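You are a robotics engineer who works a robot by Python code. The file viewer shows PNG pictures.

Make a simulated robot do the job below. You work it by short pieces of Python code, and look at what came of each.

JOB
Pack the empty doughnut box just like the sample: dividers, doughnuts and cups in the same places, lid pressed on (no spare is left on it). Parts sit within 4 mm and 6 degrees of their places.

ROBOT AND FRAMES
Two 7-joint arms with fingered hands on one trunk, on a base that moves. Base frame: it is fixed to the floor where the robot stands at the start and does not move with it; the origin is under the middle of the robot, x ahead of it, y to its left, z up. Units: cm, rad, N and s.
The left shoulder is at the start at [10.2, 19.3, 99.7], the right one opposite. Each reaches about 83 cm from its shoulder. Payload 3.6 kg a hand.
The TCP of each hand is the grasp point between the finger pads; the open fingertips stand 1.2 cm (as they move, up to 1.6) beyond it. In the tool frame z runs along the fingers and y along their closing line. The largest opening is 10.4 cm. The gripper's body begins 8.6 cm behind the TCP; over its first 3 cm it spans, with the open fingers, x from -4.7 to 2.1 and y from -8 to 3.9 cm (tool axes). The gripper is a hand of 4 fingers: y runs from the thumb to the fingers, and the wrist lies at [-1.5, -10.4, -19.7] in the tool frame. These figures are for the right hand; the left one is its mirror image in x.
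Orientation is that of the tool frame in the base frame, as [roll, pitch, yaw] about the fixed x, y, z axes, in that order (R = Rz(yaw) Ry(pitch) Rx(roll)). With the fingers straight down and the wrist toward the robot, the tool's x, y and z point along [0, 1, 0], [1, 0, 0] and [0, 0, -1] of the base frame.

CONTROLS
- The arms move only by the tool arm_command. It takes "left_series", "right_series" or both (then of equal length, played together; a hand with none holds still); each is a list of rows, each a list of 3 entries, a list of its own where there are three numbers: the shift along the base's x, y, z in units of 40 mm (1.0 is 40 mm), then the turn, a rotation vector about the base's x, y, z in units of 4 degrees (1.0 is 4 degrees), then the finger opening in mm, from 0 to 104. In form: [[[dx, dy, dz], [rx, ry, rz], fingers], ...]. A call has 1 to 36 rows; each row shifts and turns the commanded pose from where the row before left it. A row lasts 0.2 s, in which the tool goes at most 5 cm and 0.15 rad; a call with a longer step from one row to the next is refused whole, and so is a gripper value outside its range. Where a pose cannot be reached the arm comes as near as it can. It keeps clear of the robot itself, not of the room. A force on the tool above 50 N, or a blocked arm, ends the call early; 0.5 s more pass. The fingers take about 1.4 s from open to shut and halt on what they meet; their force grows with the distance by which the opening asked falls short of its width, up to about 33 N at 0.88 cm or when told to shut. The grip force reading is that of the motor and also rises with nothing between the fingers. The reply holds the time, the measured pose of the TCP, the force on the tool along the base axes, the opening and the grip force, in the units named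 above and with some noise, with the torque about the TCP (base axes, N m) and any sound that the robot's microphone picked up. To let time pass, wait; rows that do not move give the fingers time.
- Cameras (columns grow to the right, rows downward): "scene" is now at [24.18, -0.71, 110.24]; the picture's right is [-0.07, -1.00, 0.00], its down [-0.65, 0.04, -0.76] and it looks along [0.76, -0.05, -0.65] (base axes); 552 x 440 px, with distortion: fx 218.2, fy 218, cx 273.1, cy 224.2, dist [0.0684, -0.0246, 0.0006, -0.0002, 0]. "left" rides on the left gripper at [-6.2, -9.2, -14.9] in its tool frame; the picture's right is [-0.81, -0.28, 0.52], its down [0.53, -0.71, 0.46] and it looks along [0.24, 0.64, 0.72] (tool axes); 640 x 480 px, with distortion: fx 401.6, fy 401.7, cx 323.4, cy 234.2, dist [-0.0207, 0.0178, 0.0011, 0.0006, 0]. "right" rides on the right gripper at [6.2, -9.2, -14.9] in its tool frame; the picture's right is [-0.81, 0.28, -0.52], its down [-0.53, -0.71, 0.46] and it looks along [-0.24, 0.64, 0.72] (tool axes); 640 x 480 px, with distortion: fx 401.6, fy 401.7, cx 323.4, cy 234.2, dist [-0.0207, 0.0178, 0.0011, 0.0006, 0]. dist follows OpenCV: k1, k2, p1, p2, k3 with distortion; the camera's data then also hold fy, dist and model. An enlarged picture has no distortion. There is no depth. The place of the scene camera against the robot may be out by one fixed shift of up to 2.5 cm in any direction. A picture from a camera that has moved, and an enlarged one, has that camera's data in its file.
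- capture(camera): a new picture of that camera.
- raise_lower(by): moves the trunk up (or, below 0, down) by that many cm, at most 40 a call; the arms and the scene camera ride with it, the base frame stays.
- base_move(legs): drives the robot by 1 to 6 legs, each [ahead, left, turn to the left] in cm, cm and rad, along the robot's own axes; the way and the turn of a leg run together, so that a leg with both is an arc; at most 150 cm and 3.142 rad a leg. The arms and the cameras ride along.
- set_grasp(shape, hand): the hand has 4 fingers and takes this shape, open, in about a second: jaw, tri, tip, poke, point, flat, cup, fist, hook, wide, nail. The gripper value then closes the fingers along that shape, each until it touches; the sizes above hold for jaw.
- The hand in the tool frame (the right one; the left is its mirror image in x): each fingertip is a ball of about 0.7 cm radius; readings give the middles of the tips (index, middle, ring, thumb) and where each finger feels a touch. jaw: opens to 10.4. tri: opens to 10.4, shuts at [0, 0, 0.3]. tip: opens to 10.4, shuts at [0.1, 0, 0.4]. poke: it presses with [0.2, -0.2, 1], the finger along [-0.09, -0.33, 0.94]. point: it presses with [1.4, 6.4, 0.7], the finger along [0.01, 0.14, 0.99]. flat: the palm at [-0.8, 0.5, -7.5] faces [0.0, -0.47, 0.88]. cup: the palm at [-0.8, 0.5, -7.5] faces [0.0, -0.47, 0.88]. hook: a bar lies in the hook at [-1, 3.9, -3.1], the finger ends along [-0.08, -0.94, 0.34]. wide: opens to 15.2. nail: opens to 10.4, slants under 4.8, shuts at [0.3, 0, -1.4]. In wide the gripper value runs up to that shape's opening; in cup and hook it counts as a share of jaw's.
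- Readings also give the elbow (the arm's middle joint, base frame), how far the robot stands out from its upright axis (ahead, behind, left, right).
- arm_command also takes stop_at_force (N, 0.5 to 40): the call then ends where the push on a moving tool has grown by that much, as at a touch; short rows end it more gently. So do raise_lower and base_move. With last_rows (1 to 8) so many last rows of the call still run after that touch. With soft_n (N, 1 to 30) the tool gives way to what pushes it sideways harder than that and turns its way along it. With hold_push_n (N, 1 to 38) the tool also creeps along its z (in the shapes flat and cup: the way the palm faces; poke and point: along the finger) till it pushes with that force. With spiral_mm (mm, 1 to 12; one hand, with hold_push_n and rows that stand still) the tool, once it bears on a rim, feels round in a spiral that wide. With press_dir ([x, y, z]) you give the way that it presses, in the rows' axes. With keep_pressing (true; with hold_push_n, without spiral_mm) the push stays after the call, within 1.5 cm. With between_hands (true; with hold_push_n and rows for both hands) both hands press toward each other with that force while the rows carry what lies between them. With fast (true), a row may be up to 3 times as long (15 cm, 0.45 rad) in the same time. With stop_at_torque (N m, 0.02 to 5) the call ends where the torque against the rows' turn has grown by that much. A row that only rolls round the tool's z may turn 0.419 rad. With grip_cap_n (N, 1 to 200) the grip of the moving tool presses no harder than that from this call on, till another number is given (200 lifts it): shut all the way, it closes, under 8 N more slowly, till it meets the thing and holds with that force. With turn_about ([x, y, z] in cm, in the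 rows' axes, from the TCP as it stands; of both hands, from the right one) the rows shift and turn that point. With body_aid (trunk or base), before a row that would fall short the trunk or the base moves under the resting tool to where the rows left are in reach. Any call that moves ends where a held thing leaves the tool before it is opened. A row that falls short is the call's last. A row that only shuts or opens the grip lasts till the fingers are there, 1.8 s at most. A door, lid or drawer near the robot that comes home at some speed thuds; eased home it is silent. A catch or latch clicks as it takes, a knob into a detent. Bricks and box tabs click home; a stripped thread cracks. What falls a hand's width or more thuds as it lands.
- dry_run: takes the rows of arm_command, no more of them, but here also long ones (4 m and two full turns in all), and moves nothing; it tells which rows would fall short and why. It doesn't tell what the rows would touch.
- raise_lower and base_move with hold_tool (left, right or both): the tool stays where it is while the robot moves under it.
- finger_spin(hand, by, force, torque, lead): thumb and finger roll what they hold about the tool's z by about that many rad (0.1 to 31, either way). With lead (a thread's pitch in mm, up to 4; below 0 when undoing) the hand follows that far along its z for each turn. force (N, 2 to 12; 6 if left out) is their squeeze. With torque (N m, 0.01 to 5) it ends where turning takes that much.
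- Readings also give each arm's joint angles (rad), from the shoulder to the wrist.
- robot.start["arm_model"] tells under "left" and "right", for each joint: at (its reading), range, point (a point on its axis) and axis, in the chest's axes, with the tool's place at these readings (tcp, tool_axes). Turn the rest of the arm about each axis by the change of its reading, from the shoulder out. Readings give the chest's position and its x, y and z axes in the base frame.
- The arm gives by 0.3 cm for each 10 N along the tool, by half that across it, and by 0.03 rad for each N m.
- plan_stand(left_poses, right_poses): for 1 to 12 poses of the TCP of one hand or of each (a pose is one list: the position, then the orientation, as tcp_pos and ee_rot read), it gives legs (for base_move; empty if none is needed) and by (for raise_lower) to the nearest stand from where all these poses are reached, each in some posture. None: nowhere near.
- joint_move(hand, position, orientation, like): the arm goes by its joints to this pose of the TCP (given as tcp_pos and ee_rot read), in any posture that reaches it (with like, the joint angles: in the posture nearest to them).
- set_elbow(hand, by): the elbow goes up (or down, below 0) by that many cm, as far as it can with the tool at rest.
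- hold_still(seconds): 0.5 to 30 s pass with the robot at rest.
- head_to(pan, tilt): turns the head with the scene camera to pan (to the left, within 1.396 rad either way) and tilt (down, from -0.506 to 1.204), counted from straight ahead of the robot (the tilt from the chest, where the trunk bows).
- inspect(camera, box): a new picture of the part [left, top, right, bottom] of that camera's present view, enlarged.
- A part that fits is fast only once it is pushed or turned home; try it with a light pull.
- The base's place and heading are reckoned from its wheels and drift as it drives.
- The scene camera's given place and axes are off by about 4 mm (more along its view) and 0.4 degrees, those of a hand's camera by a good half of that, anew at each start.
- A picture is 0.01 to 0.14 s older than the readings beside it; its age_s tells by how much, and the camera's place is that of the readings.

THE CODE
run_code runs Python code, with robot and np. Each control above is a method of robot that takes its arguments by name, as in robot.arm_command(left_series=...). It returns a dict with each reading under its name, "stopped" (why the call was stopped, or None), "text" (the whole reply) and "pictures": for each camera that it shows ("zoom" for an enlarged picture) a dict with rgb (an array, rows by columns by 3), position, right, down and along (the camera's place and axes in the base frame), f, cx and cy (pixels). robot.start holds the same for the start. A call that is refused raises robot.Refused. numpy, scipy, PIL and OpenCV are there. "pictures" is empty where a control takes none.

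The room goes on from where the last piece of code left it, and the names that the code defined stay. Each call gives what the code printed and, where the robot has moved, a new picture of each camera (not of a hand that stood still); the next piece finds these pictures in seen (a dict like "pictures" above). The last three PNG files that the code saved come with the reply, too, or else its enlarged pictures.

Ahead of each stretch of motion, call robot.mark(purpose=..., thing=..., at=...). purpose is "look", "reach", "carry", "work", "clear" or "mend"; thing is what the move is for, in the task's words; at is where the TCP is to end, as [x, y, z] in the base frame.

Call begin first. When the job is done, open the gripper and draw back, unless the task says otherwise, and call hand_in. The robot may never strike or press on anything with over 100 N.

Request:
begin()

```text
The code runs in /workdir/runs/start0.
time: 0.0
left_tcp_pos: [50.79, 8.99, 107.98]
left_ee_rot: [-3.141, 0.0, 1.572]
left_wrist_force: [0.0, -0.3, 0.1]
left_moment: [0.0, 0.0, 0.0]
left_grip_width: 10.36
left_finger_force: 0.0
left_shape: jaw
left_fingertips: [[-0.65, 5.76, 0.3], [1.09, 5.9, 0.38], [2.79, 5.95, -0.03], [-0.03, -5.85, 0.21]]
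left_joint angles: [2.553, 0.543, -0.998, 1.799, 1.365, -2.011, 1.129]
left_elbow: [36.35, 33.11, 110.05]
right_tcp_pos: [39.22, -28.92, 112.44]
right_ee_rot: [-3.14, 0.0, 1.571]
right_wrist_force: [0.7, 0.0, -0.7]
right_moment: [0.01, -0.02, 0.01]
right_grip_width: 10.33
right_finger_force: 0.2
right_shape: jaw
right_fingertips: [[0.51, 5.8, 0.24], [-1.12, 5.9, 0.41], [-2.82, 5.88, 0.04], [0.05, -5.89, 0.12]]
right_joint angles: [2.936, 1.173, -1.141, 1.925, -1.372, 2.011, -2.34]
right_elbow: [20.39, -46.77, 109.92]
trunk travel left (down, up): [-22.5, 31.1]
robot x, y, heading: [0.05, 0.03, -0.001]
stands out: [58.3, 29.4, 40.7, 54.2]
chest position: [8.57, -0.01, 100.96]
chest axes: [[0.7872, 0.0, -0.6166], [0.0, 1.0, 0.0], [0.6166, 0.0, 0.7872]]
head pan, tilt: [-0.068, 0.707]
at 0 s; pictures: scene, right, left
```

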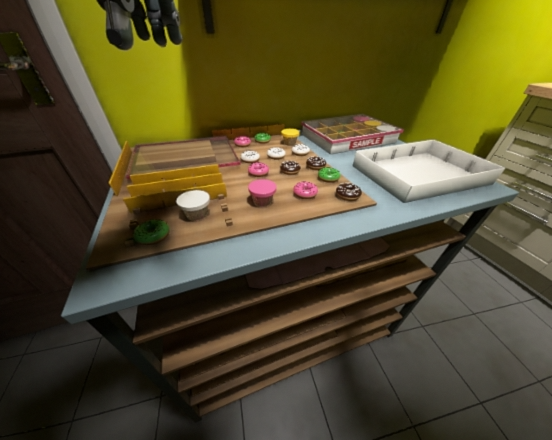

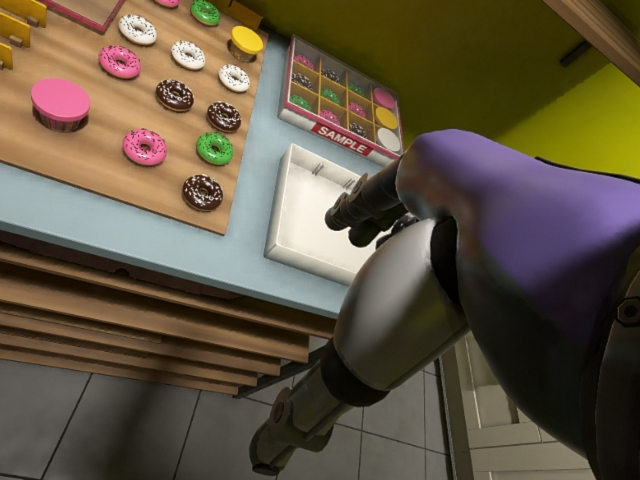

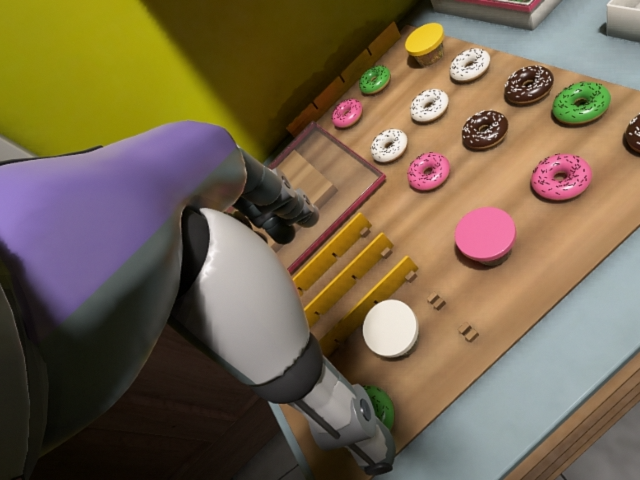

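```python
import numpy as np, json, cv2
from PIL import Image
print(robot.start.keys())
for k,v in robot.start['pictures'].items():
    print(k,{a:(b if a!='rgb' else b.shape) for a,b in v.items()})
print(robot.start['arm_model'])
z1=robot.inspect(camera='scene',box=[290,100,420,170])
z2=robot.inspect(camera='scene',box=[340,120,520,220])
z3=robot.inspect(camera='scene',box=[90,110,270,260])
print(z1['text'])
print({a:(b if a!='rgb' else b.shape) for a,b in z1['pictures']['zoom'].items()})
```

```text
dict_keys(['stopped', 'text', 'time', 'left_tcp_pos', 'left_ee_rot', 'left_wrist_force', 'left_moment', 'left_grip_width', 'left_finger_force', 'left_shape', 'left_fingertips', 'left_joint angles', 'left_elbow', 'right_tcp_pos', 'right_ee_rot', 'right_wrist_force', 'right_moment', 'right_grip_width', 'right_finger_force', 'right_shape', 'right_fingertips', 'right_joint angles', 'right_elbow', 'trunk travel left (down, up)', 'robot x, y, heading', 'stands out', 'chest position', 'chest axes', 'head pan, tilt', 'pictures', 'arm_model'])
scene {'position': array([ 24.18,  -0.71, 110.24]), 'right': array([-0.068 , -0.9977,  0.    ]), 'down': array([-0.648 ,  0.0442, -0.7603]), 'along': array([ 0.7586, -0.0517, -0.6496]), 'f': 218.2, 'cx': 273.1, 'cy': 224.2, 'fy': 218.0, 'dist': array([ 0.0684, -0.0246,  0.0006, -0.0002,  0.    ]), 'model': 'radial', 'age_s': 0.105, 'rgb': (440, 552, 3)}
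right {'position': array([ 30.01, -22.85, 127.52]), 'right': array([ 0.2756, -0.8097,  0.5179]), 'down': array([-0.7126, -0.5337, -0.4552]), 'along': array([ 0.6451, -0.2437, -0.7242]), 'f': 401.6, 'cx': 323.4, 'cy': 234.2, 'fy': 401.7, 'dist': array([-0.0207,  0.0178,  0.0011,  0.0006,  0.    ]), 'model': 'radial', 'age_s': 0.123, 'rgb': (480, 640, 3)}
left {'position': array([ 41.46,   3.11, 122.95]), 'right': array([-0.2755, -0.8107, -0.5166]), 'down': array([-0.7131,  0.5328, -0.4557]), 'along': array([ 0.6446,  0.2429, -0.7249]), 'f': 401.6, 'cx': 323.4, 'cy': 234.2, 'fy': 401.7, 'dist': array([-0.0207,  0.0178,  0.0011,  0.0006,  0.    ]), 'model': 'radial', 'age_s': 0.094, 'rgb': (480, 640, 3)}
{'left': {'at': [2.55254, 0.54227, -0.99885, 1.79926, 1.3652, -2.0101, 1.12975], 'range': [[-1.15192, 2.96706], [-0.40143, 2.56563], [-2.56563, 2.56563], [0.03491, 2.51327], [-2.86234, 2.86234], [-2.00713, 2.00713], [-3.00197, 3.00197]], 'point': [[2.0, 12.46, 0.0], [2.0, 19.26, 0.0], [6.45, 24.09, 6.67], [16.24, 33.26, 24.15], [14.58, 26.71, 31.06], [8.48, 10.68, 40.52], [13.8, 10.68, 39.1]], 'axis': [[0.0, -1.0, 0.0], [-0.8315, 0.0, 0.5555], [-0.4759, -0.516, -0.7122], [0.8543, -0.4636, -0.2349], [0.3113, 0.8185, -0.4829], [-0.233, -0.4269, -0.8738], [-0.9662, -0.0001, 0.2577]], 'slides': [False, False, False, False, False, False, False], 'tcp': [28.87, 9.18, 31.43], 'tool_axes': [[-0.0001, 1.0, 0.0], [0.7873, 0.0, 0.6166], [0.6166, 0.0, -0.7873]]}, 'right': {'at': [2.93529, 1.17286, -1.14127, 1.9251, -1.37113, 2.00992, -2.34031], 'range': [[-1.15192, 2.96706], [-0.40143, 2.56563], [-2.56563, 2.56563], [0.03491, 2.51327], [-2.86234, 2.86234], [-2.00713, 2.00713], [-3.00197, 3.00197]], 'point': [[2.0, -12.46, 0.0], [2.0, -19.26, 0.0], [2.74, -27.89, 3.55], [3.79, -47.0, 14.47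], [1.47, -43.17, 23.04], [-3.4, -30.44, 37.1], [1.92, -30.44, 35.68]], 'axis': [[0.0, -1.0, 0.0], [0.9788, 0.0, -0.2049], [0.0794, -0.9219, 0.3792], [-0.9685, -0.1614, -0.1895], [-0.2488, 0.6502, 0.7178], [-0.1849, 0.6956, -0.6942], [0.9663, 0.0, -0.2574]], 'slides': [False, False, False, False, False, False, False], 'tcp': [16.99, -28.94, 28.02], 'tool_axes': [[-0.0001, 1.0, -0.0003], [0.7871, 0.0002, 0.6169], [0.6169, -0.0002, -0.7871]]}}
4.37 times; it has an f, cx and cy of its own
{'position': array([ 24.18,  -0.71, 110.24]), 'right': array([-0.068 , -0.9977,  0.    ]), 'down': array([-0.648 ,  0.0442, -0.7603]), 'along': array([ 0.7586, -0.0517, -0.6496]), 'f': 952.8, 'cx': -72.7, 'cy': 603.5, 'age_s': 0.105, 'rgb': (443, 552, 3)}
at 0 s; pictures: 002_zoom.png, 003_zoom.png, 004_zoom.png
```

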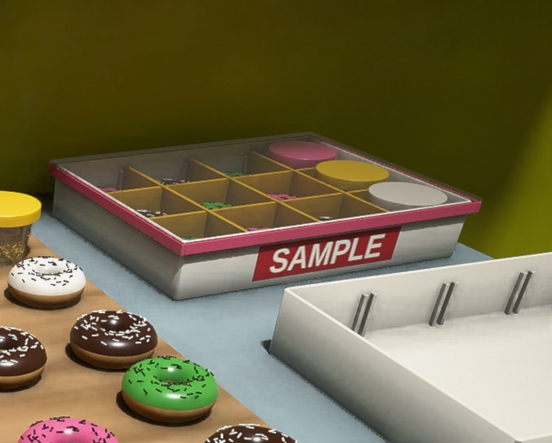

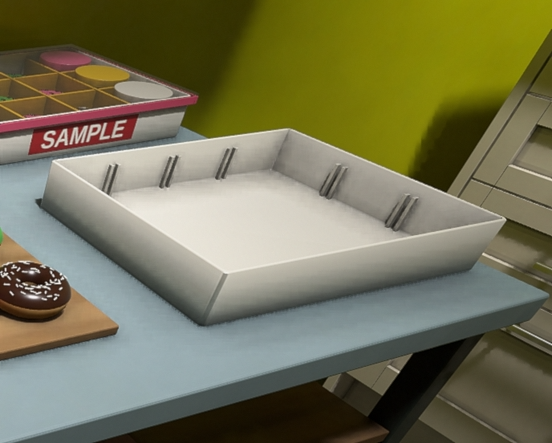

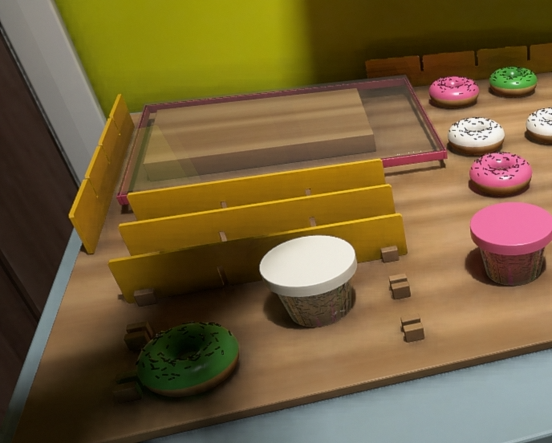

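```python
z4=robot.inspect(camera='right',box=[270,25,420,175])
z5=robot.inspect(camera='left',box=[270,10,470,160])
z6=robot.inspect(camera='left',box=[270,190,500,370])
```

```text
at 0 s; pictures: 005_zoom.png, 006_zoom.png, 007_zoom.png
```

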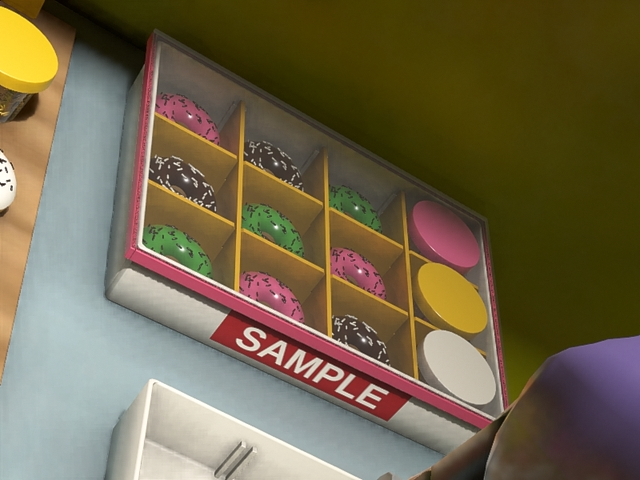

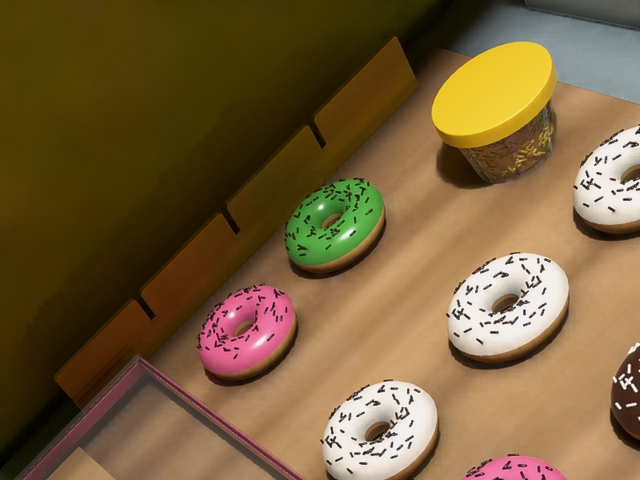

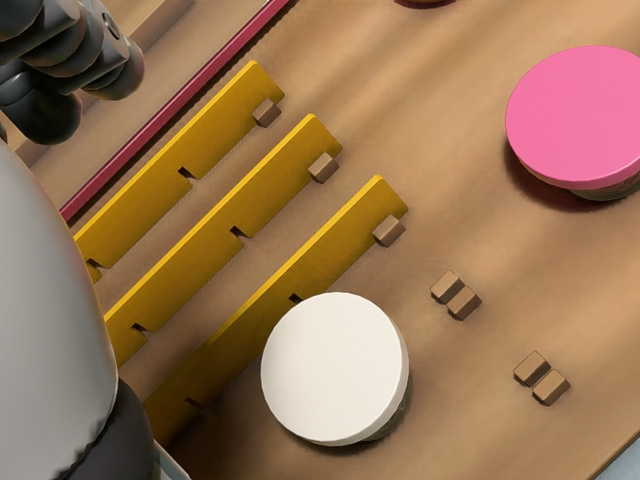

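```python
from scipy.spatial.transform import Rotation as Rot
from scipy.optimize import least_squares
np.set_printoptions(precision=2,suppress=True,linewidth=150)
def Kof(p): return np.array([[p['f'],0,p['cx']],[0,p.get('fy',p['f']),p['cy']],[0,0,1.]])
def Rof(p): return np.array([p['right'],p['down'],p['along']],float)
def ray(p,uv):
    uv=np.array(uv,float).reshape(-1,1,2)
    d=p.get('dist',None)
    n=cv2.undistortPoints(uv,Kof(p),None if d is None else np.array(d,float)).reshape(-1,2)
    v=np.c_[n,np.ones(len(n))]@Rof(p)
    v/=np.linalg.norm(v,axis=1)[:,None]
    return v if len(v)>1 else v[0]
def proj(p,X):
    X=np.array(X,float).reshape(-1,3)
    c=(X-np.array(p['position']))@Rof(p).T
    d=p.get('dist',None)
    uv,_=cv2.projectPoints(c,np.zeros(3),np.zeros(3),Kof(p),None if d is None else np.array(d,float))
    uv=uv.reshape(-1,2)
    return uv if len(uv)>1 else uv[0]
def onz(p,uv,z):
    v=np.atleast_2d(ray(p,uv)); o=np.array(p['position'])
    P=o+v*((z-o[2])/v[:,2])[:,None]
    return P if len(P)>1 else P[0]
def tri(*obs):
    A=np.zeros((3,3));b=np.zeros(3)
    for p,uv in obs:
        v=ray(p,uv);M=np.eye(3)-np.outer(v,v);A+=M;b+=M@np.array(p['position'])
    X=np.linalg.solve(A,b)
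    res=[float(np.linalg.norm(np.cross(ray(p,uv),X-np.array(p['position'])))) for p,uv in obs]
    return X,np.round(res,2)
S0=robot.start['pictures']['scene'];R0=robot.start['pictures']['right'];L0=robot.start['pictures']['left']
def crop(p,box,s=4,name='crop.png',grid=True,pts=None):
    l,t,r,b=box
    im=cv2.resize(np.ascontiguousarray(p['rgb'][t:b,l:r]),None,fx=s,fy=s,interpolation=cv2.INTER_CUBIC)
    if grid:
        st=10 if (r-l)<130 else (20 if (r-l)<330 else 50)
        for x in range((l//st+1)*st,r,st):
            X=int((x-l+.5)*s);cv2.line(im,(X,0),(X,8),(0,255,255),1);cv2.putText(im,str(x),(X-12,20),0,.35,(0,255,255),1)
        for y in range((t//st+1)*st,b,st):
            Y=int((y-t+.5)*s);cv2.line(im,(0,Y),(8,Y),(0,255,255),1);cv2.putText(im,str(y),(10,Y+4),0,.35,(0,255,255),1)
    if pts is not None:
        for u,v in np.atleast_2d(pts):
            cv2.drawMarker(im,(int(round((u-l+.5)*s-.5)),int(round((v-t+.5)*s-.5))),(255,0,0),cv2.MARKER_CROSS,9,1)
    Image.fromarray(im).save(name)
pairs={'pinkcup':((60,100),(485,233),(262,187)),'yelcup':((247,40),(425,38),(290,131.5)),
'pinkA':((145,146),(561,174),(306,188)),'pinkB':((120,61),(429,169),(258,168)),'choA':((174,94),(485,128),(290,166)),
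'choB':((224,115),(529,83),(316,161)),'grn':((215,147),(582,101),(329,173)),'wh1':((137,28),(389,144),(250,154)),'wh2':((188,54),(429,104),(276,151)),'wh3':((235,77),(470,63),(301,148))}
for k,(r,l,s) in pairs.items():
    X,res=tri((R0,r),(L0,l)); print(k,X,res,proj(S0,X),s)
```

```text
pinkcup [63.64 -0.42 84.09] [0.15 0.15] [259.25 197.81] (262, 187)
yelcup [ 97.64 -10.56  84.36] [0.16 0.16] [287.68 138.79] (290, 131.5)
pinkA [ 66.22 -10.35  82.18] [0.14 0.14] [302.3  196.88] (306, 188)
pinkB [76.87  0.18 82.23] [0.15 0.15] [256.25 176.  ] (258, 168)
choA [77.41 -8.14 82.34] [0.13 0.13] [287.2  173.65] (290, 166)
choB [ 79.72 -15.52  82.39] [0.05 0.05] [312.68 168.57] (316, 161)
grn [ 72.9  -17.44  82.37] [0.06 0.06] [325.6  180.59] (329, 173)
wh1 [84.84  2.58 82.42] [0.14 0.14] [247.66 162.43] (250, 154)
wh2 [87.14 -5.09 82.27] [0.13 0.13] [273.38 158.85] (276, 151)
wh3 [ 89.42 -12.87  82.26] [0.07 0.07] [297.86 154.98] (301, 148)
at 0 s; pictures: none, as the robot has not moved
```

```python
Xs={k:tri((R0,r),(L0,l))[0] for k,(r,l,s) in pairs.items()}
def f(d):
    p=dict(S0);p['position']=S0['position']+d
    return np.concatenate([proj(p,Xs[k])-pairs[k][2] for k in pairs])
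r=least_squares(f,np.zeros(3));print(r.x,r.fun)
crop(S0,(80,100,310,280),5,'a.png');crop(S0,(290,100,530,240),5,'b.png');crop(R0,(150,0,450,330),3,'c.png')
```

```text
[-0.53  0.73 -2.05] [ 0.25  1.09 -0.01  0.19 -0.11 -0.14  0.61 -0.2   0.04 -0.5  -0.15 -0.41  0.28 -0.9  -0.33  0.75 -0.29  0.36 -0.52 -0.35]
at 0 s; pictures: a.png, b.png, c.png
```

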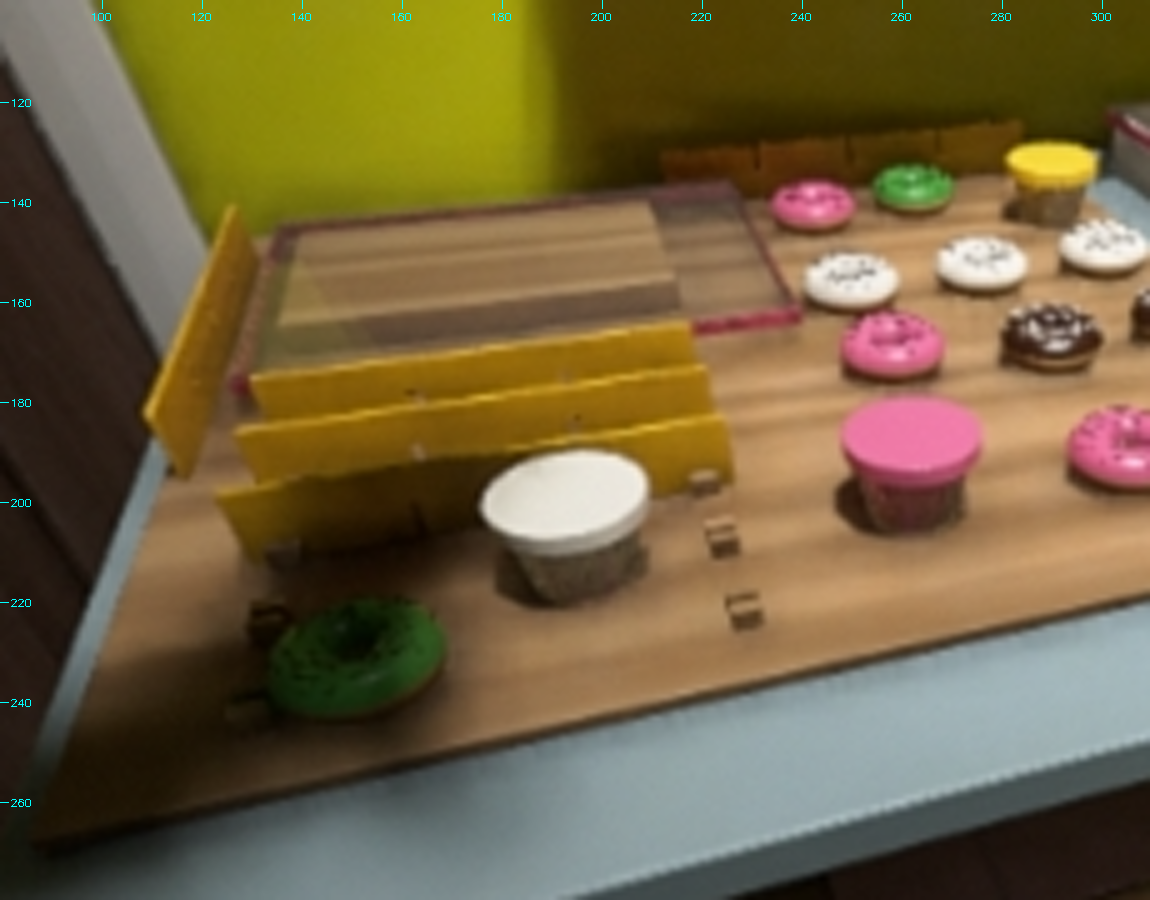

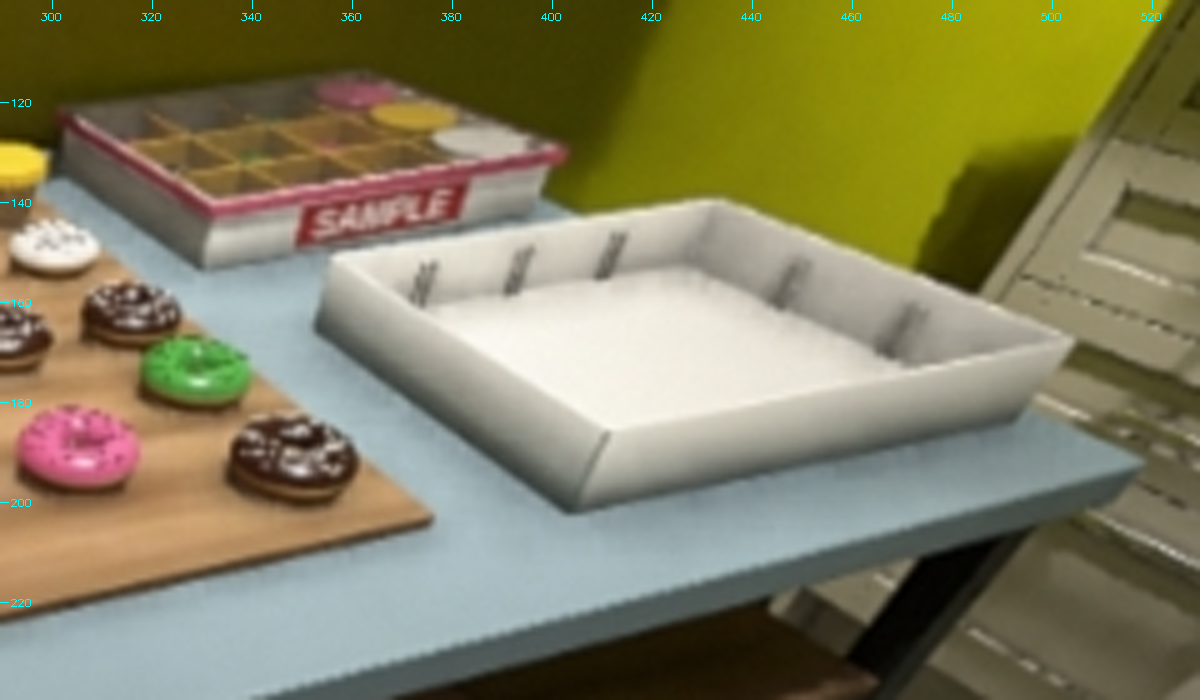

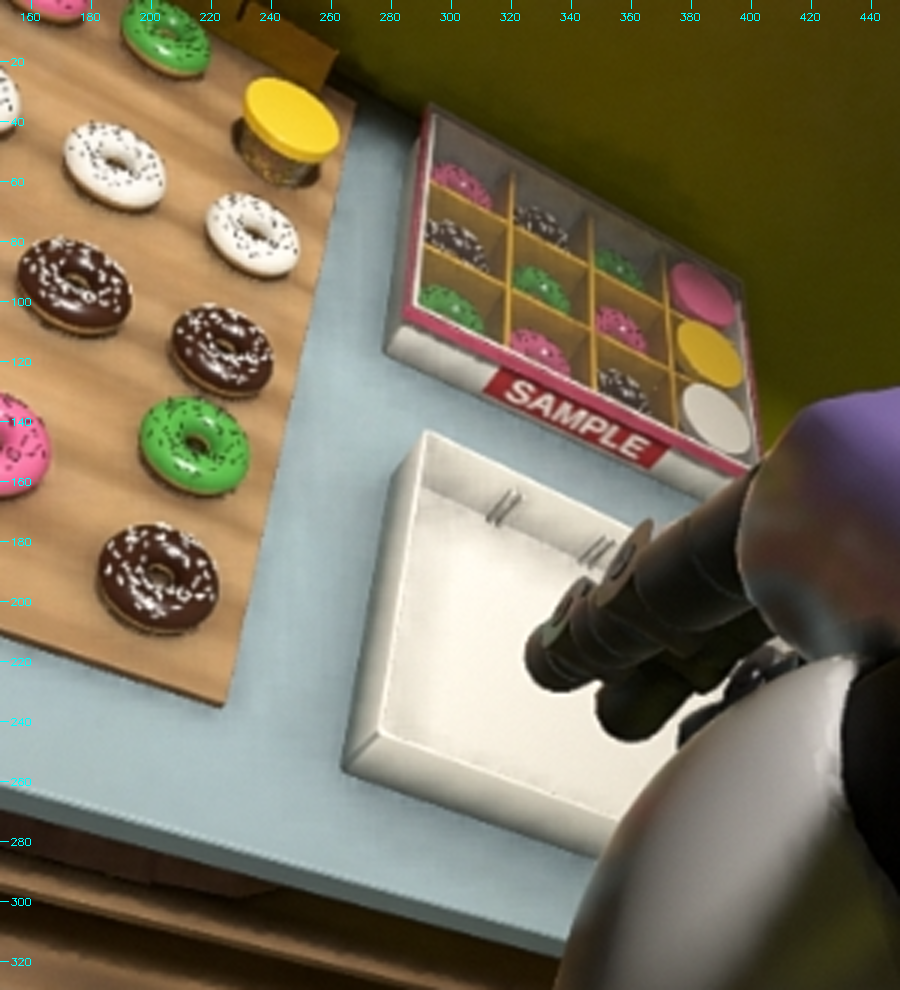

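```python
SH=r.x.copy()
def fixS(p):
    q=dict(p);q['position']=np.array(p['position'])+SH;return q
S=fixS(S0)
c3=lambda x,y:(150+(x+.5)/3-.5,(y+.5)/3-.5)
b5=lambda x,y:(290+(x+.5)/5-.5,100+(y+.5)/5-.5)
a5=lambda x,y:(80+(x+.5)/5-.5,100+(y+.5)/5-.5)
P={'box far left top':(c3(427,430),b5(334,254)),'box near left top':(c3(380,733),b5(609,431)),'box near left bot':(c3(342,768),b5(574,513)),
'board near right':(c3(224,703),b5(433,517)),'sample near left bot':(c3(386,353),b5(204,268)),'sample near left top':(c3(406,308),b5(212,209)),'sample far left top':(c3(430,103),b5(60,110)),'sample far right':(c3(741,277),b5(362,69))}
for k,(a,b) in P.items(): print(k,*tri((R0,a),(S,b)))
def ortho(p,z,xr,yr,s=10):
    xs=np.arange(xr[1],xr[0],-1/s);ys=np.arange(yr[1],yr[0],-1/s)
    X,Y=np.meshgrid(xs,ys,indexing='ij')
    uv=proj(p,np.c_[X.ravel(),Y.ravel(),np.full(X.size,z)]).reshape(*X.shape,2).astype(np.float32)
    im=cv2.remap(np.ascontiguousarray(p['rgb']),uv[...,0],uv[...,1],cv2.INTER_CUBIC)
    for x in range(int(np.ceil(xr[0]/10))*10,int(xr[1]),10):
        r=int((xr[1]-x)*s);cv2.line(im,(0,r),(12,r),(0,255,255),1);cv2.putText(im,str(x),(14,r+4),0,.4,(0,255,255),1)
    for y in range(int(np.ceil(yr[0]/10))*10,int(yr[1]),10):
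        c=int((yr[1]-y)*s);cv2.line(im,(c,0),(c,12),(0,255,255),1);cv2.putText(im,str(y),(c-10,24),0,.4,(0,255,255),1)
    return im
Image.fromarray(ortho(S,80.3,(35,120),(-70,50),9)).save('a.png')
Image.fromarray(ortho(L0,80.3,(35,120),(-70,50),9)).save('b.png')
Image.fromarray(ortho(R0,80.3,(35,120),(-70,50),9)).save('c.png')
```

```text
box far left top [ 81.38 -26.76  84.18] [0.1 0.1]
box near left top [ 62.6  -31.75  83.86] [0.07 0.07]
box near left bot [ 62.45 -31.69  79.91] [0.2 0.2]
board near right [ 62.05 -25.28  80.18] [0.05 0.05]
sample near left bot [ 90.08 -22.67  79.96] [0.08 0.08]
sample near left top [ 89.49 -22.25  83.9 ] [0.13 0.13]
sample far left top [108.85 -16.11  84.31] [0.22 0.22]
sample far right [117.38 -41.66  84.22] [0.27 0.27]
at 0 s; pictures: a.png, b.png, c.png
```

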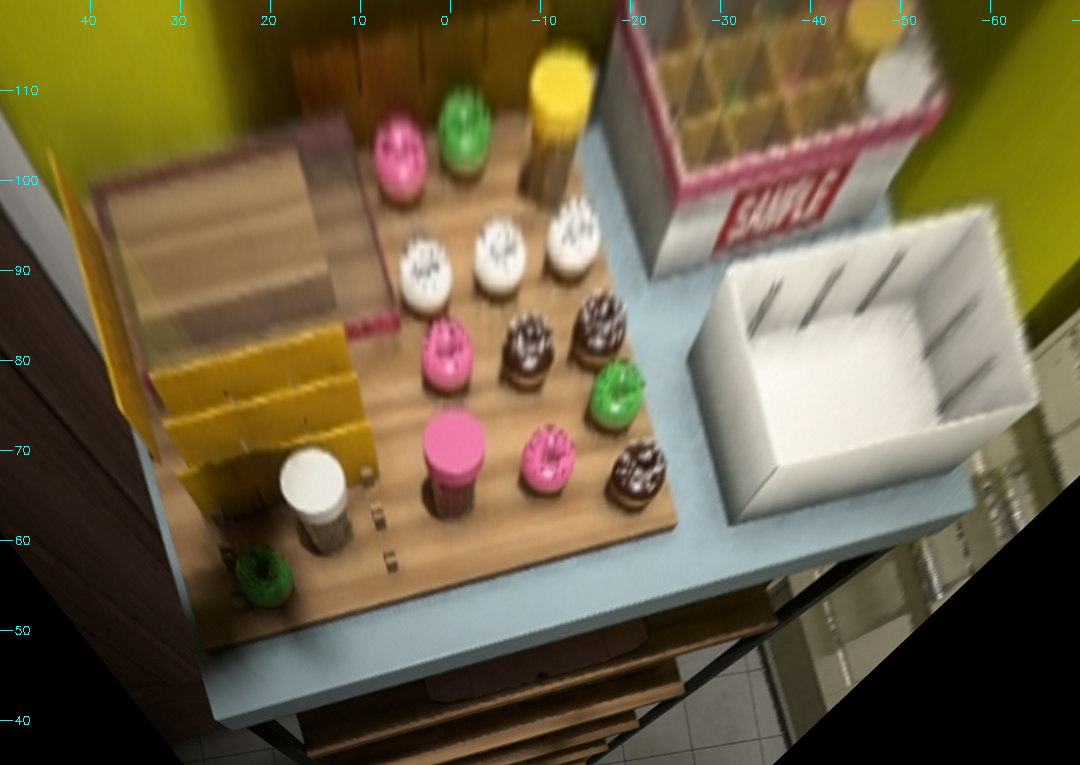

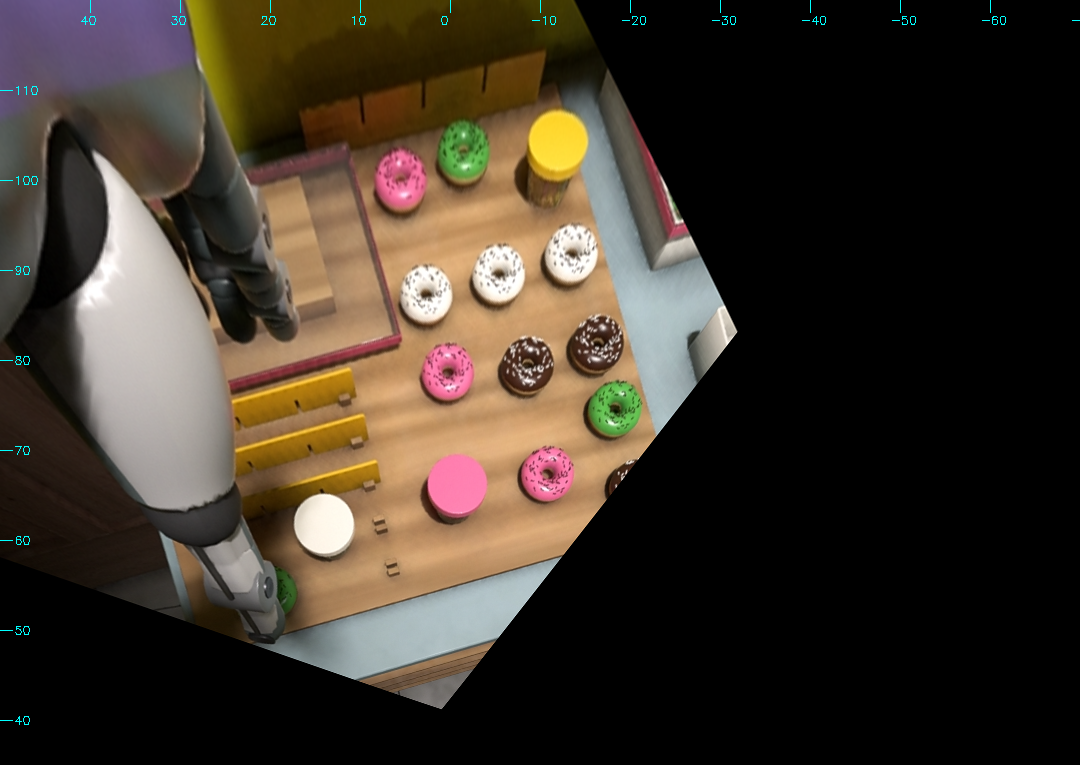

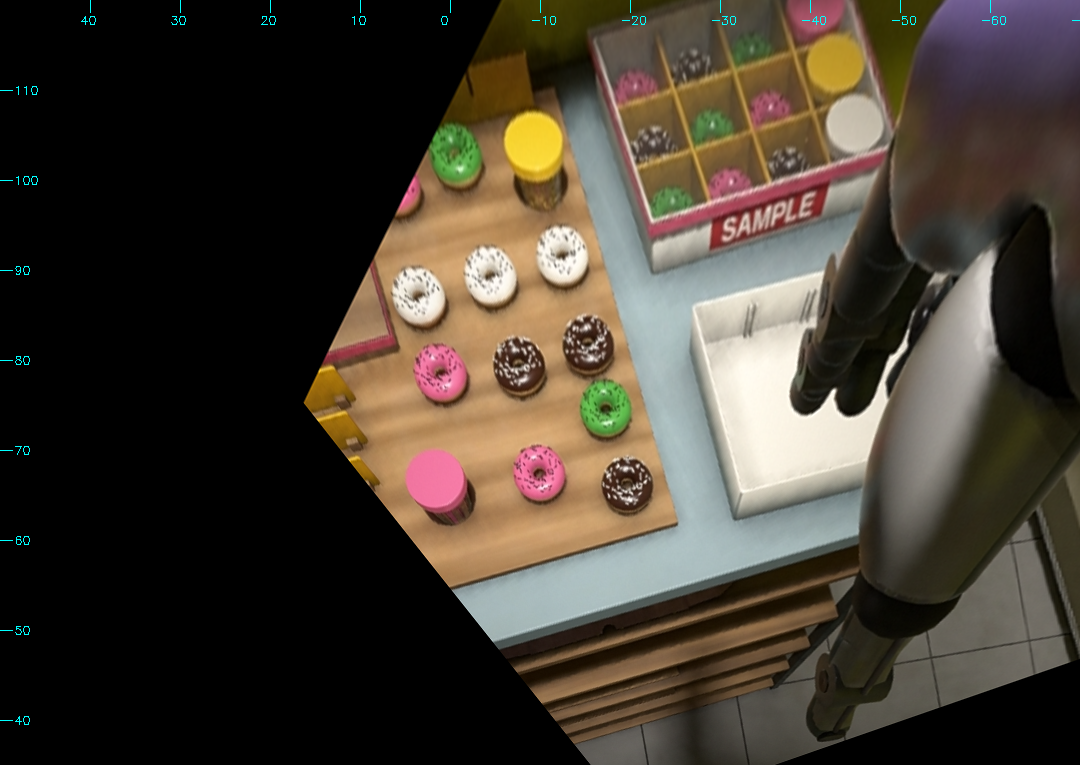

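```python
zA=robot.inspect(camera='scene',box=[85,130,175,215])['pictures']['zoom']
zB=robot.inspect(camera='right',box=[190,0,300,82])['pictures']['zoom']
zC=robot.inspect(camera='right',box=[270,130,376,210])['pictures']['zoom']
```

```text
at 0 s; pictures: 008_zoom.png, 009_zoom.png, 010_zoom.png
```

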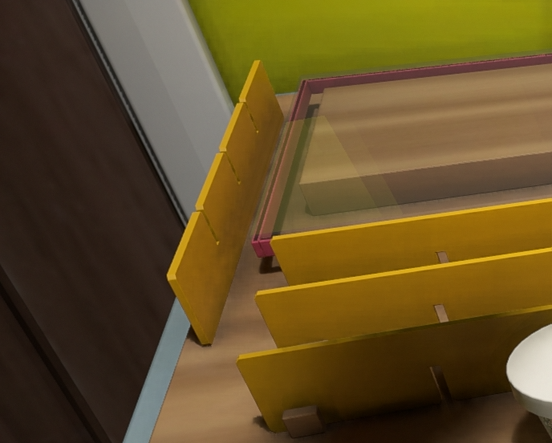

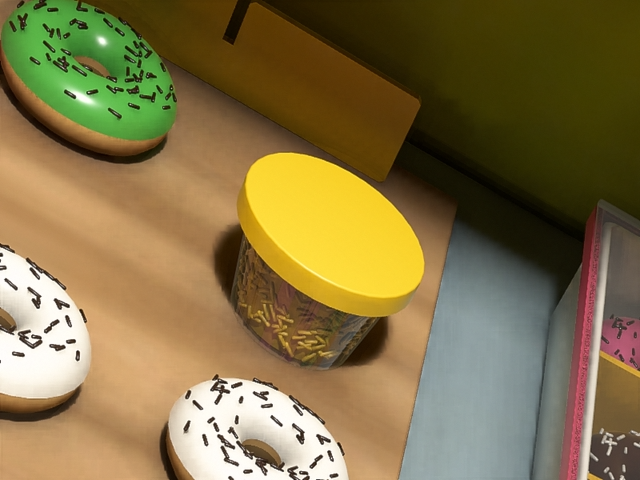

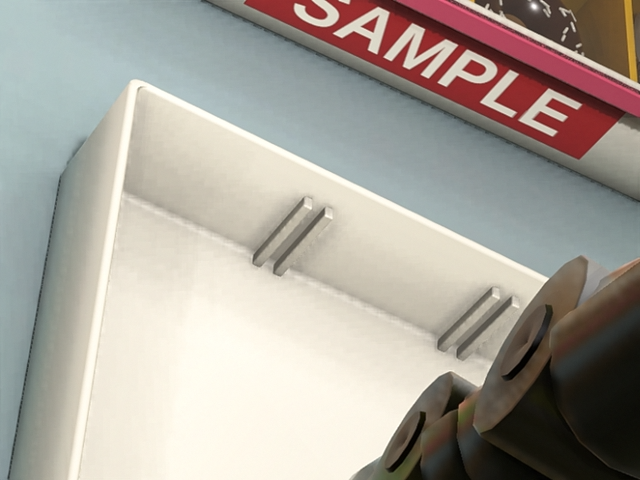

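```python
zD=robot.inspect(camera='right',box=[280,30,365,115])['pictures']['zoom']
zE=robot.inspect(camera='scene',box=[420,130,512,200])['pictures']['zoom']
zF=robot.inspect(camera='scene',box=[175,110,305,200])['pictures']['zoom']
```

```text
at 0 s; pictures: 011_zoom.png, 012_zoom.png, 013_zoom.png
```

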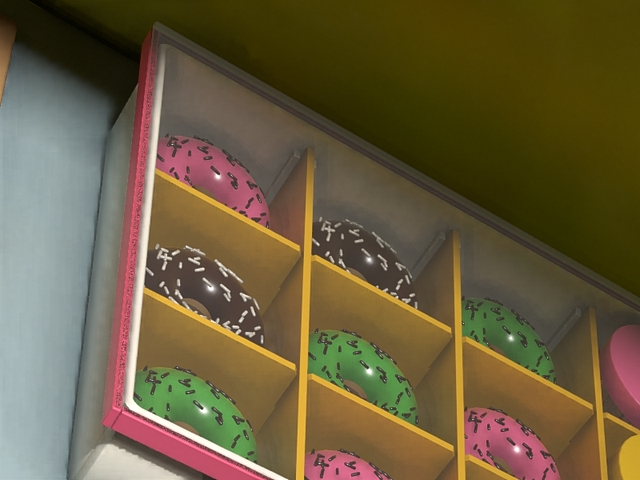

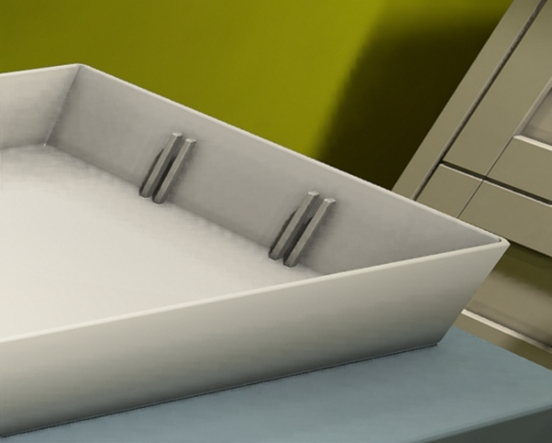

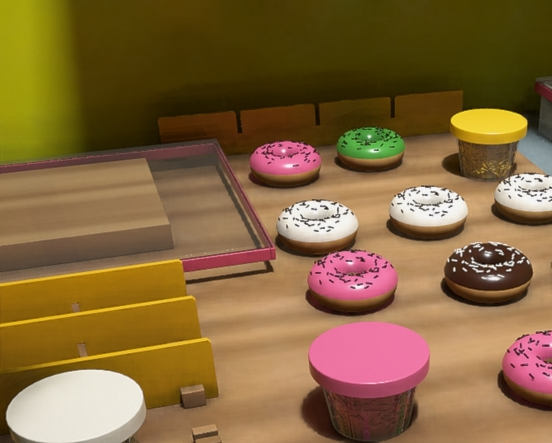

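```python
Z=lambda z:z['pictures']['zoom']
s1,s2,s3=fixS(Z(z1)),fixS(Z(z2)),fixS(Z(z3));r4,l5,l6=Z(z4),Z(z5),Z(z6)
sA,sE,sF=fixS(zA),fixS(zE),fixS(zF)
TH=np.radians(15.0)
def uvz(P,th=None):
    th=TH if th is None else th
    P=np.array(P,float);c,s=np.cos(th),np.sin(th)
    return np.stack([P[...,0]*c+P[...,1]*s,-P[...,0]*s+P[...,1]*c,P[...,2]],-1)
def T(name,*obs):
    X,res=tri(*obs);print(name,X,'uv',uvz(X),res);return X
T('box FL top',(zC,(134,80)),(s1,(285,288)))
T('rib1a top',(zC,(307,200)),(s1,(364,294)))
T('rib1b top',(zC,(329,211)),(s1,(373,293)))
T('rib2a top',(zC,(495,290)),(s1,(445,283)))
T('rib2b top',(zC,(514,299)),(s1,(454,282)))
T('rib2a bot',(zC,(442,350)),(s1,(431,324)))
T('rib2b bot',(zC,(461,358)),(s1,(440,323)))
print('box corners from scene',uvz(onz(s2,[(52,159),(222,274),(506,219),(290,128)],84.05)))
T('far div R top',(zB,(421,99)),(l5,(396,36)),(sF,(462,91)))
T('far div R bot',(zB,(384,182)),(l5,(416,89)))
T('far div L top',(l5,(54,376)),(sF,(158,117)))
T('far div slot3 top',(l5,(311,124)),(sF,(392,95)),(zB,(251,0)))
T('far div slot3 bot',(l5,(324,146)),(zB,(229,42)))
T('far div slot2 top',(l5,(224,210)),(sF,(316,102)))
T('far div slot1 top',(l5,(137,298)),(sF,(238,110)))
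T('board FR',(zB,(457,206)),(l5,(440,48)))
T('short1 R top',(l6,(379,176)),(sF,(209,339)))
T('short2 R top',(l6,(312,114)),(sF,(194,296)))
T('short3 R top',(l6,(253,61)),(sF,(181,260)))
T('short1 R bot',(l6,(407,209)),(sF,(217,396)))
T('lid FR top',(l5,(139,356)),(sF,(217,140)))
print('left div',uvz(onz(sA,[(206,345)],80.3)))
for z in (83.5,83.8,84.1): print(z,uvz(onz(sA,[(171,277),(258,61),(199,211),(223,152),(243,102)],z)))
```

```text
box FL top [ 81.52 -26.81  83.98] uv [ 71.81 -46.99  83.98] [0.11 0.11]
rib1a top [ 82.85 -32.87  82.9 ] uv [ 71.52 -53.19  82.9 ] [0.16 0.16]
rib1b top [ 83.09 -33.6   82.85] uv [ 71.56 -53.96  82.85] [0.16 0.16]
rib2a top [ 84.54 -39.23  82.82] uv [ 71.51 -59.78  82.82] [0.19 0.19]
rib2b top [ 84.66 -39.9   82.84] uv [ 71.45 -60.45  82.84] [0.22 0.22]
rib2a bot [ 84.48 -39.34  79.84] uv [ 71.42 -59.86  79.84] [0.11 0.11]
rib2b bot [ 84.61 -40.01  79.87] uv [ 71.37 -60.55  79.87] [0.14 0.14]
box corners from scene [[ 71.64 -46.91  84.05]
 [ 51.8  -46.18  84.05]
 [ 51.21 -72.06  84.05]
 [ 70.67 -72.42  84.05]]
far div R top [108.15  -9.54  83.69] uv [101.99 -37.21  83.69] [0.19 0.15 0.29]
far div R bot [108.63  -9.37  80.16] uv [102.5  -37.17  80.16] [0.05 0.05]
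far div L top [102.19  15.37  83.75] uv [102.68 -11.6   83.75] [0.15 0.15]
far div slot3 top [106.53  -3.5   83.73] uv [102.   -30.95  83.73] [0.17 0.17 0.05]
far div slot3 bot [106.51  -3.36  82.09] uv [102.01 -30.82  82.09] [0.11 0.11]
far div slot2 top [105.06   2.83  83.76] uv [102.21 -24.45  83.76] [0.13 0.13]
far div slot1 top [103.3    9.19  83.8 ] uv [102.16 -17.86  83.8 ] [0.22 0.22]
board FR [110.09 -11.73  80.35] uv [103.3  -39.82  80.35] [0.09 0.09]
short1 R top [66.41  7.71 83.93] uv [66.14 -9.74 83.93] [0.05 0.05]
short2 R top [71.1   9.   83.95] uv [71.   -9.71 83.95] [0.07 0.07]
short3 R top [75.86 10.34 83.85] uv [75.95 -9.65 83.85] [0.12 0.12]
short1 R bot [66.33  7.74 80.53] uv [66.07 -9.69 80.53] [0.03 0.03]
lid FR top [101.14  10.85  82.19] uv [100.5  -15.69  82.19] [0.18 0.18]
left div [74.29 13.32 80.3 ]
83.5 [[ 74.59  13.38  83.5 ]
 [100.55  13.48  83.5 ]
 [ 80.83  13.34  83.5 ]
 [ 87.49  13.35  83.5 ]
 [ 94.17  13.38  83.5 ]]
83.8 [[73.96 13.14 83.8 ]
 [99.61 13.25 83.8 ]
 [80.13 13.11 83.8 ]
 [86.71 13.12 83.8 ]
 [93.3  13.14 83.8 ]]
84.1 [[73.33 12.9  84.1 ]
 [98.66 13.01 84.1 ]
 [79.42 12.87 84.1 ]
 [85.92 12.88 84.1 ]
 [92.43 12.91 84.1 ]]
at 0 s; pictures: none, as the robot has not moved
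```

```python
R00=np.array([[0,1,0],[1,0,0],[0,0,-1.]]).T
def Rz(a): return Rot.from_euler('z',a).as_matrix()
def ori(psi,tilt=0,roll=0):
    # psi: heading of tool y (deg, base frame); tilt>0: fingers point forward (along heading); roll about heading
    return Rz(np.radians(psi))@Rot.from_euler('x',np.radians(roll)).as_matrix()@Rot.from_euler('y',-np.radians(tilt)).as_matrix()@R00
def eul(R): return Rot.from_matrix(R).as_euler('xyz')
def xyz(q,th=None):
    th=TH if th is None else th
    return uvz(q,-th)
def pose6(p,R): return [float(a) for a in list(p)+list(eul(R))]
ST=robot.start
def cur(h,st=None):
    st=ST if st is None else st
    return np.array(st[h+'_tcp_pos'],float),Rot.from_euler('xyz',st[h+'_ee_rot']).as_matrix()
def row(p0,R0_,p1,R1,g):
    return [[float(a) for a in (np.array(p1)-p0)/4],[float(a) for a in np.degrees(Rot.from_matrix(R1@R0_.T).as_rotvec())/4],float(g)]
p,R=cur('right')
for x in (70,76,80,86):
    d=robot.dry_run(right_series=[row(p,R,[x,-19.3,83],ori(0),50)])
    print(x,d['text'])
print(robot.plan_stand(right_poses=[pose6(xyz([102.2,-24.4,83]),ori(15))])['text'])
print(robot.plan_stand(left_poses=[pose6(xyz([87,13.2,83]),ori(15-90))])['text'])
print(robot.plan_stand(left_poses=[pose6(xyz([87,13.2,83]),ori(15+90))])['text'])
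print(robot.plan_stand(right_poses=[pose6(xyz([87,13.2,83]),ori(15+90))])['text'])
# wall shelf
print(uvz(ray(S,(208,33))),uvz(ray(S,(440,33))),uvz(S['position']))
for uv in [(208,33),(440,33),(205,0),(452,0)]:
    v=uvz(ray(S,uv));o=uvz(S['position']);print(o+v*(106-o[0])/v[0])
for uv in [(563,62),(585,45),(548,0),(640,97)]:
    v=uvz(ray(R0,uv));o=uvz(R0['position']);print('R',o+v*(106-o[0])/v[0],o+v*(85-o[0])/v[0])
```

```text
70 every row is in reach
right fingertips at the last pose, as now bent (base frame): [[75.8, -18.7, 82.8], [75.9, -20.4, 82.7], [75.9, -22.1, 83.1], [64.1, -19.3, 82.9]]
76 every row is in reach
right fingertips at the last pose, as now bent (base frame): [[81.8, -18.7, 82.8], [81.9, -20.4, 82.7], [81.9, -22.1, 83.1], [70.1, -19.3, 82.9]]
80 every row is in reach
right fingertips at the last pose, as now bent (base frame): [[85.8, -18.7, 82.8], [85.9, -20.4, 82.7], [85.9, -22.1, 83.1], [74.1, -19.3, 82.9]]
86 right hand would fall short: row 1 (row 1: joint 7 at its end (1 is at the shoulder); short by 6.7 cm and 0.0 rad; no clear posture reaches the last pose from here; it does with the base 10.0 cm ahead and 0.0 to the left; with body_aid the robot looks for a place from which the rows are in reach)
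right fingertips at the last pose, as now bent (base frame): [[91.8, -18.7, 82.8], [91.9, -20.4, 82.7], [91.9, -22.1, 83.1], [80.1, -19.3, 82.9]]
legs: [[60.0, 60.0, 0.0]]
by: 0.0
legs: [[15.0, 15.0, 0.0], [0.0, 0.0, -0.524]]
by: 0.0
legs: [[22.5, -7.5, 0.0], [0.0, 0.0, -0.262]]
by: 0.0
legs: [[30.0, 52.5, 0.0]]
by: 0.0
[ 0.99 -0.11 -0.01] [ 0.67 -0.75 -0.01] [ 22.85  -6.1  108.19]
[106.   -15.62 107.76]
[106.   -99.   107.24]
[106.   -16.11 114.03]
[106.   -99.01 115.9 ]
R [106.   -97.1  108.61] [ 85.   -80.07 113.4 ]
R [106.   -97.25 113.37] [ 85.   -80.18 116.95]
R [106.   -82.78 114.79] [ 85.   -69.37 118.01]
R [ 106.   -119.76  112.86] [ 85.   -96.99 116.57]
at 0 s; pictures: scene
```

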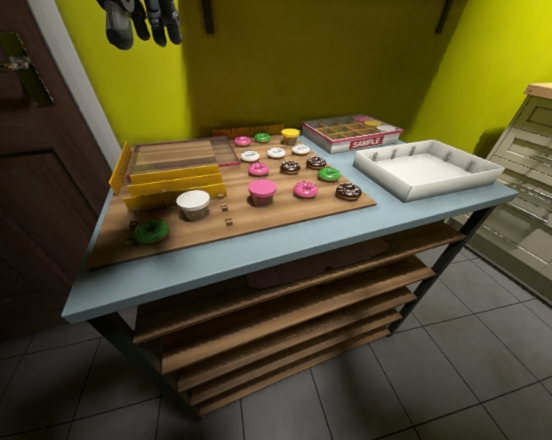

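```python
zG=robot.inspect(camera='right',box=[500,0,640,120])['pictures']['zoom']
def endof(legs,start=(0,0,0)):
    x,y,a=start
    for f,l,t in legs:
        if abs(t)>1e-6:
            s,c=np.sin(t)/t,(1-np.cos(t))/t
            f,l=s*f-c*l,c*f+s*l
        x+=f*np.cos(a)-l*np.sin(a);y+=f*np.sin(a)+l*np.cos(a);a+=t
    return x,y,a
for hand in ('right','left'):
  for tilt in (0,10,15,20,25,30,40):
    d=robot.plan_stand(**{hand+'_poses':[pose6(xyz([102.2,-24.4,83]),ori(15,tilt))]})
    if d.get('legs') is not None:
        e=endof(d['legs']);print(hand,tilt,d['legs'],d['by'],uvz([e[0],e[1],0]),np.degrees(e[2]))
    else: print(hand,tilt,d['text'])
```

```text
right 0 [[60.0, 60.0, 0.0]] 0.0 [73.48 42.43  0.  ] 0.0
right 10 [[22.5, -7.5, 0.0], [0.0, 0.0, 1.047]] 0.0 [ 19.79 -13.07   0.  ] 59.98868115019719
right 15 [[22.5, -7.5, 0.0], [0.0, 0.0, 1.047]] 0.0 [ 19.79 -13.07   0.  ] 59.98868115019719
right 20 [[22.5, -7.5, 0.0], [0.0, 0.0, 0.524]] -10.0 [ 19.79 -13.07   0.  ] 30.02298846485514
right 25 [[22.5, -7.5, 0.0], [0.0, 0.0, 0.524]] -10.0 [ 19.79 -13.07   0.  ] 30.02298846485514
right 30 [[22.5, -7.5, 0.0], [0.0, 0.0, 0.524]] -10.0 [ 19.79 -13.07   0.  ] 30.02298846485514
right 40 [[22.5, -7.5, 0.0], [0.0, 0.0, 0.262]] -20.0 [ 19.79 -13.07   0.  ] 15.01149423242757
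left 0 [[22.5, -7.5, 0.0], [0.0, 0.0, -1.047]] 0.0 [ 19.79 -13.07   0.  ] -59.98868115019719
left 10 [[22.5, -7.5, 0.0], [0.0, 0.0, -0.524]] -10.0 [ 19.79 -13.07   0.  ] -30.02298846485514
left 15 [[22.5, -7.5, 0.0], [0.0, 0.0, -0.524]] -10.0 [ 19.79 -13.07   0.  ] -30.02298846485514
left 20 [[22.5, -7.5, 0.0], [0.0, 0.0, -0.524]] 0.0 [ 19.79 -13.07   0.  ] -30.02298846485514
left 25 [[22.5, -7.5, 0.0], [0.0, 0.0, -0.262]] -10.0 [ 19.79 -13.07   0.  ] -15.01149423242757
left 30 [[22.5, -7.5, 0.0], [0.0, 0.0, -0.262]] -10.0 [ 19.79 -13.07   0.  ] -15.01149423242757
left 40 [[22.5, -15.0, 0.0]] -20.0 [ 17.85 -20.31   0.  ] 0.0
at 0 s; pictures: scene, 023_zoom.png
```

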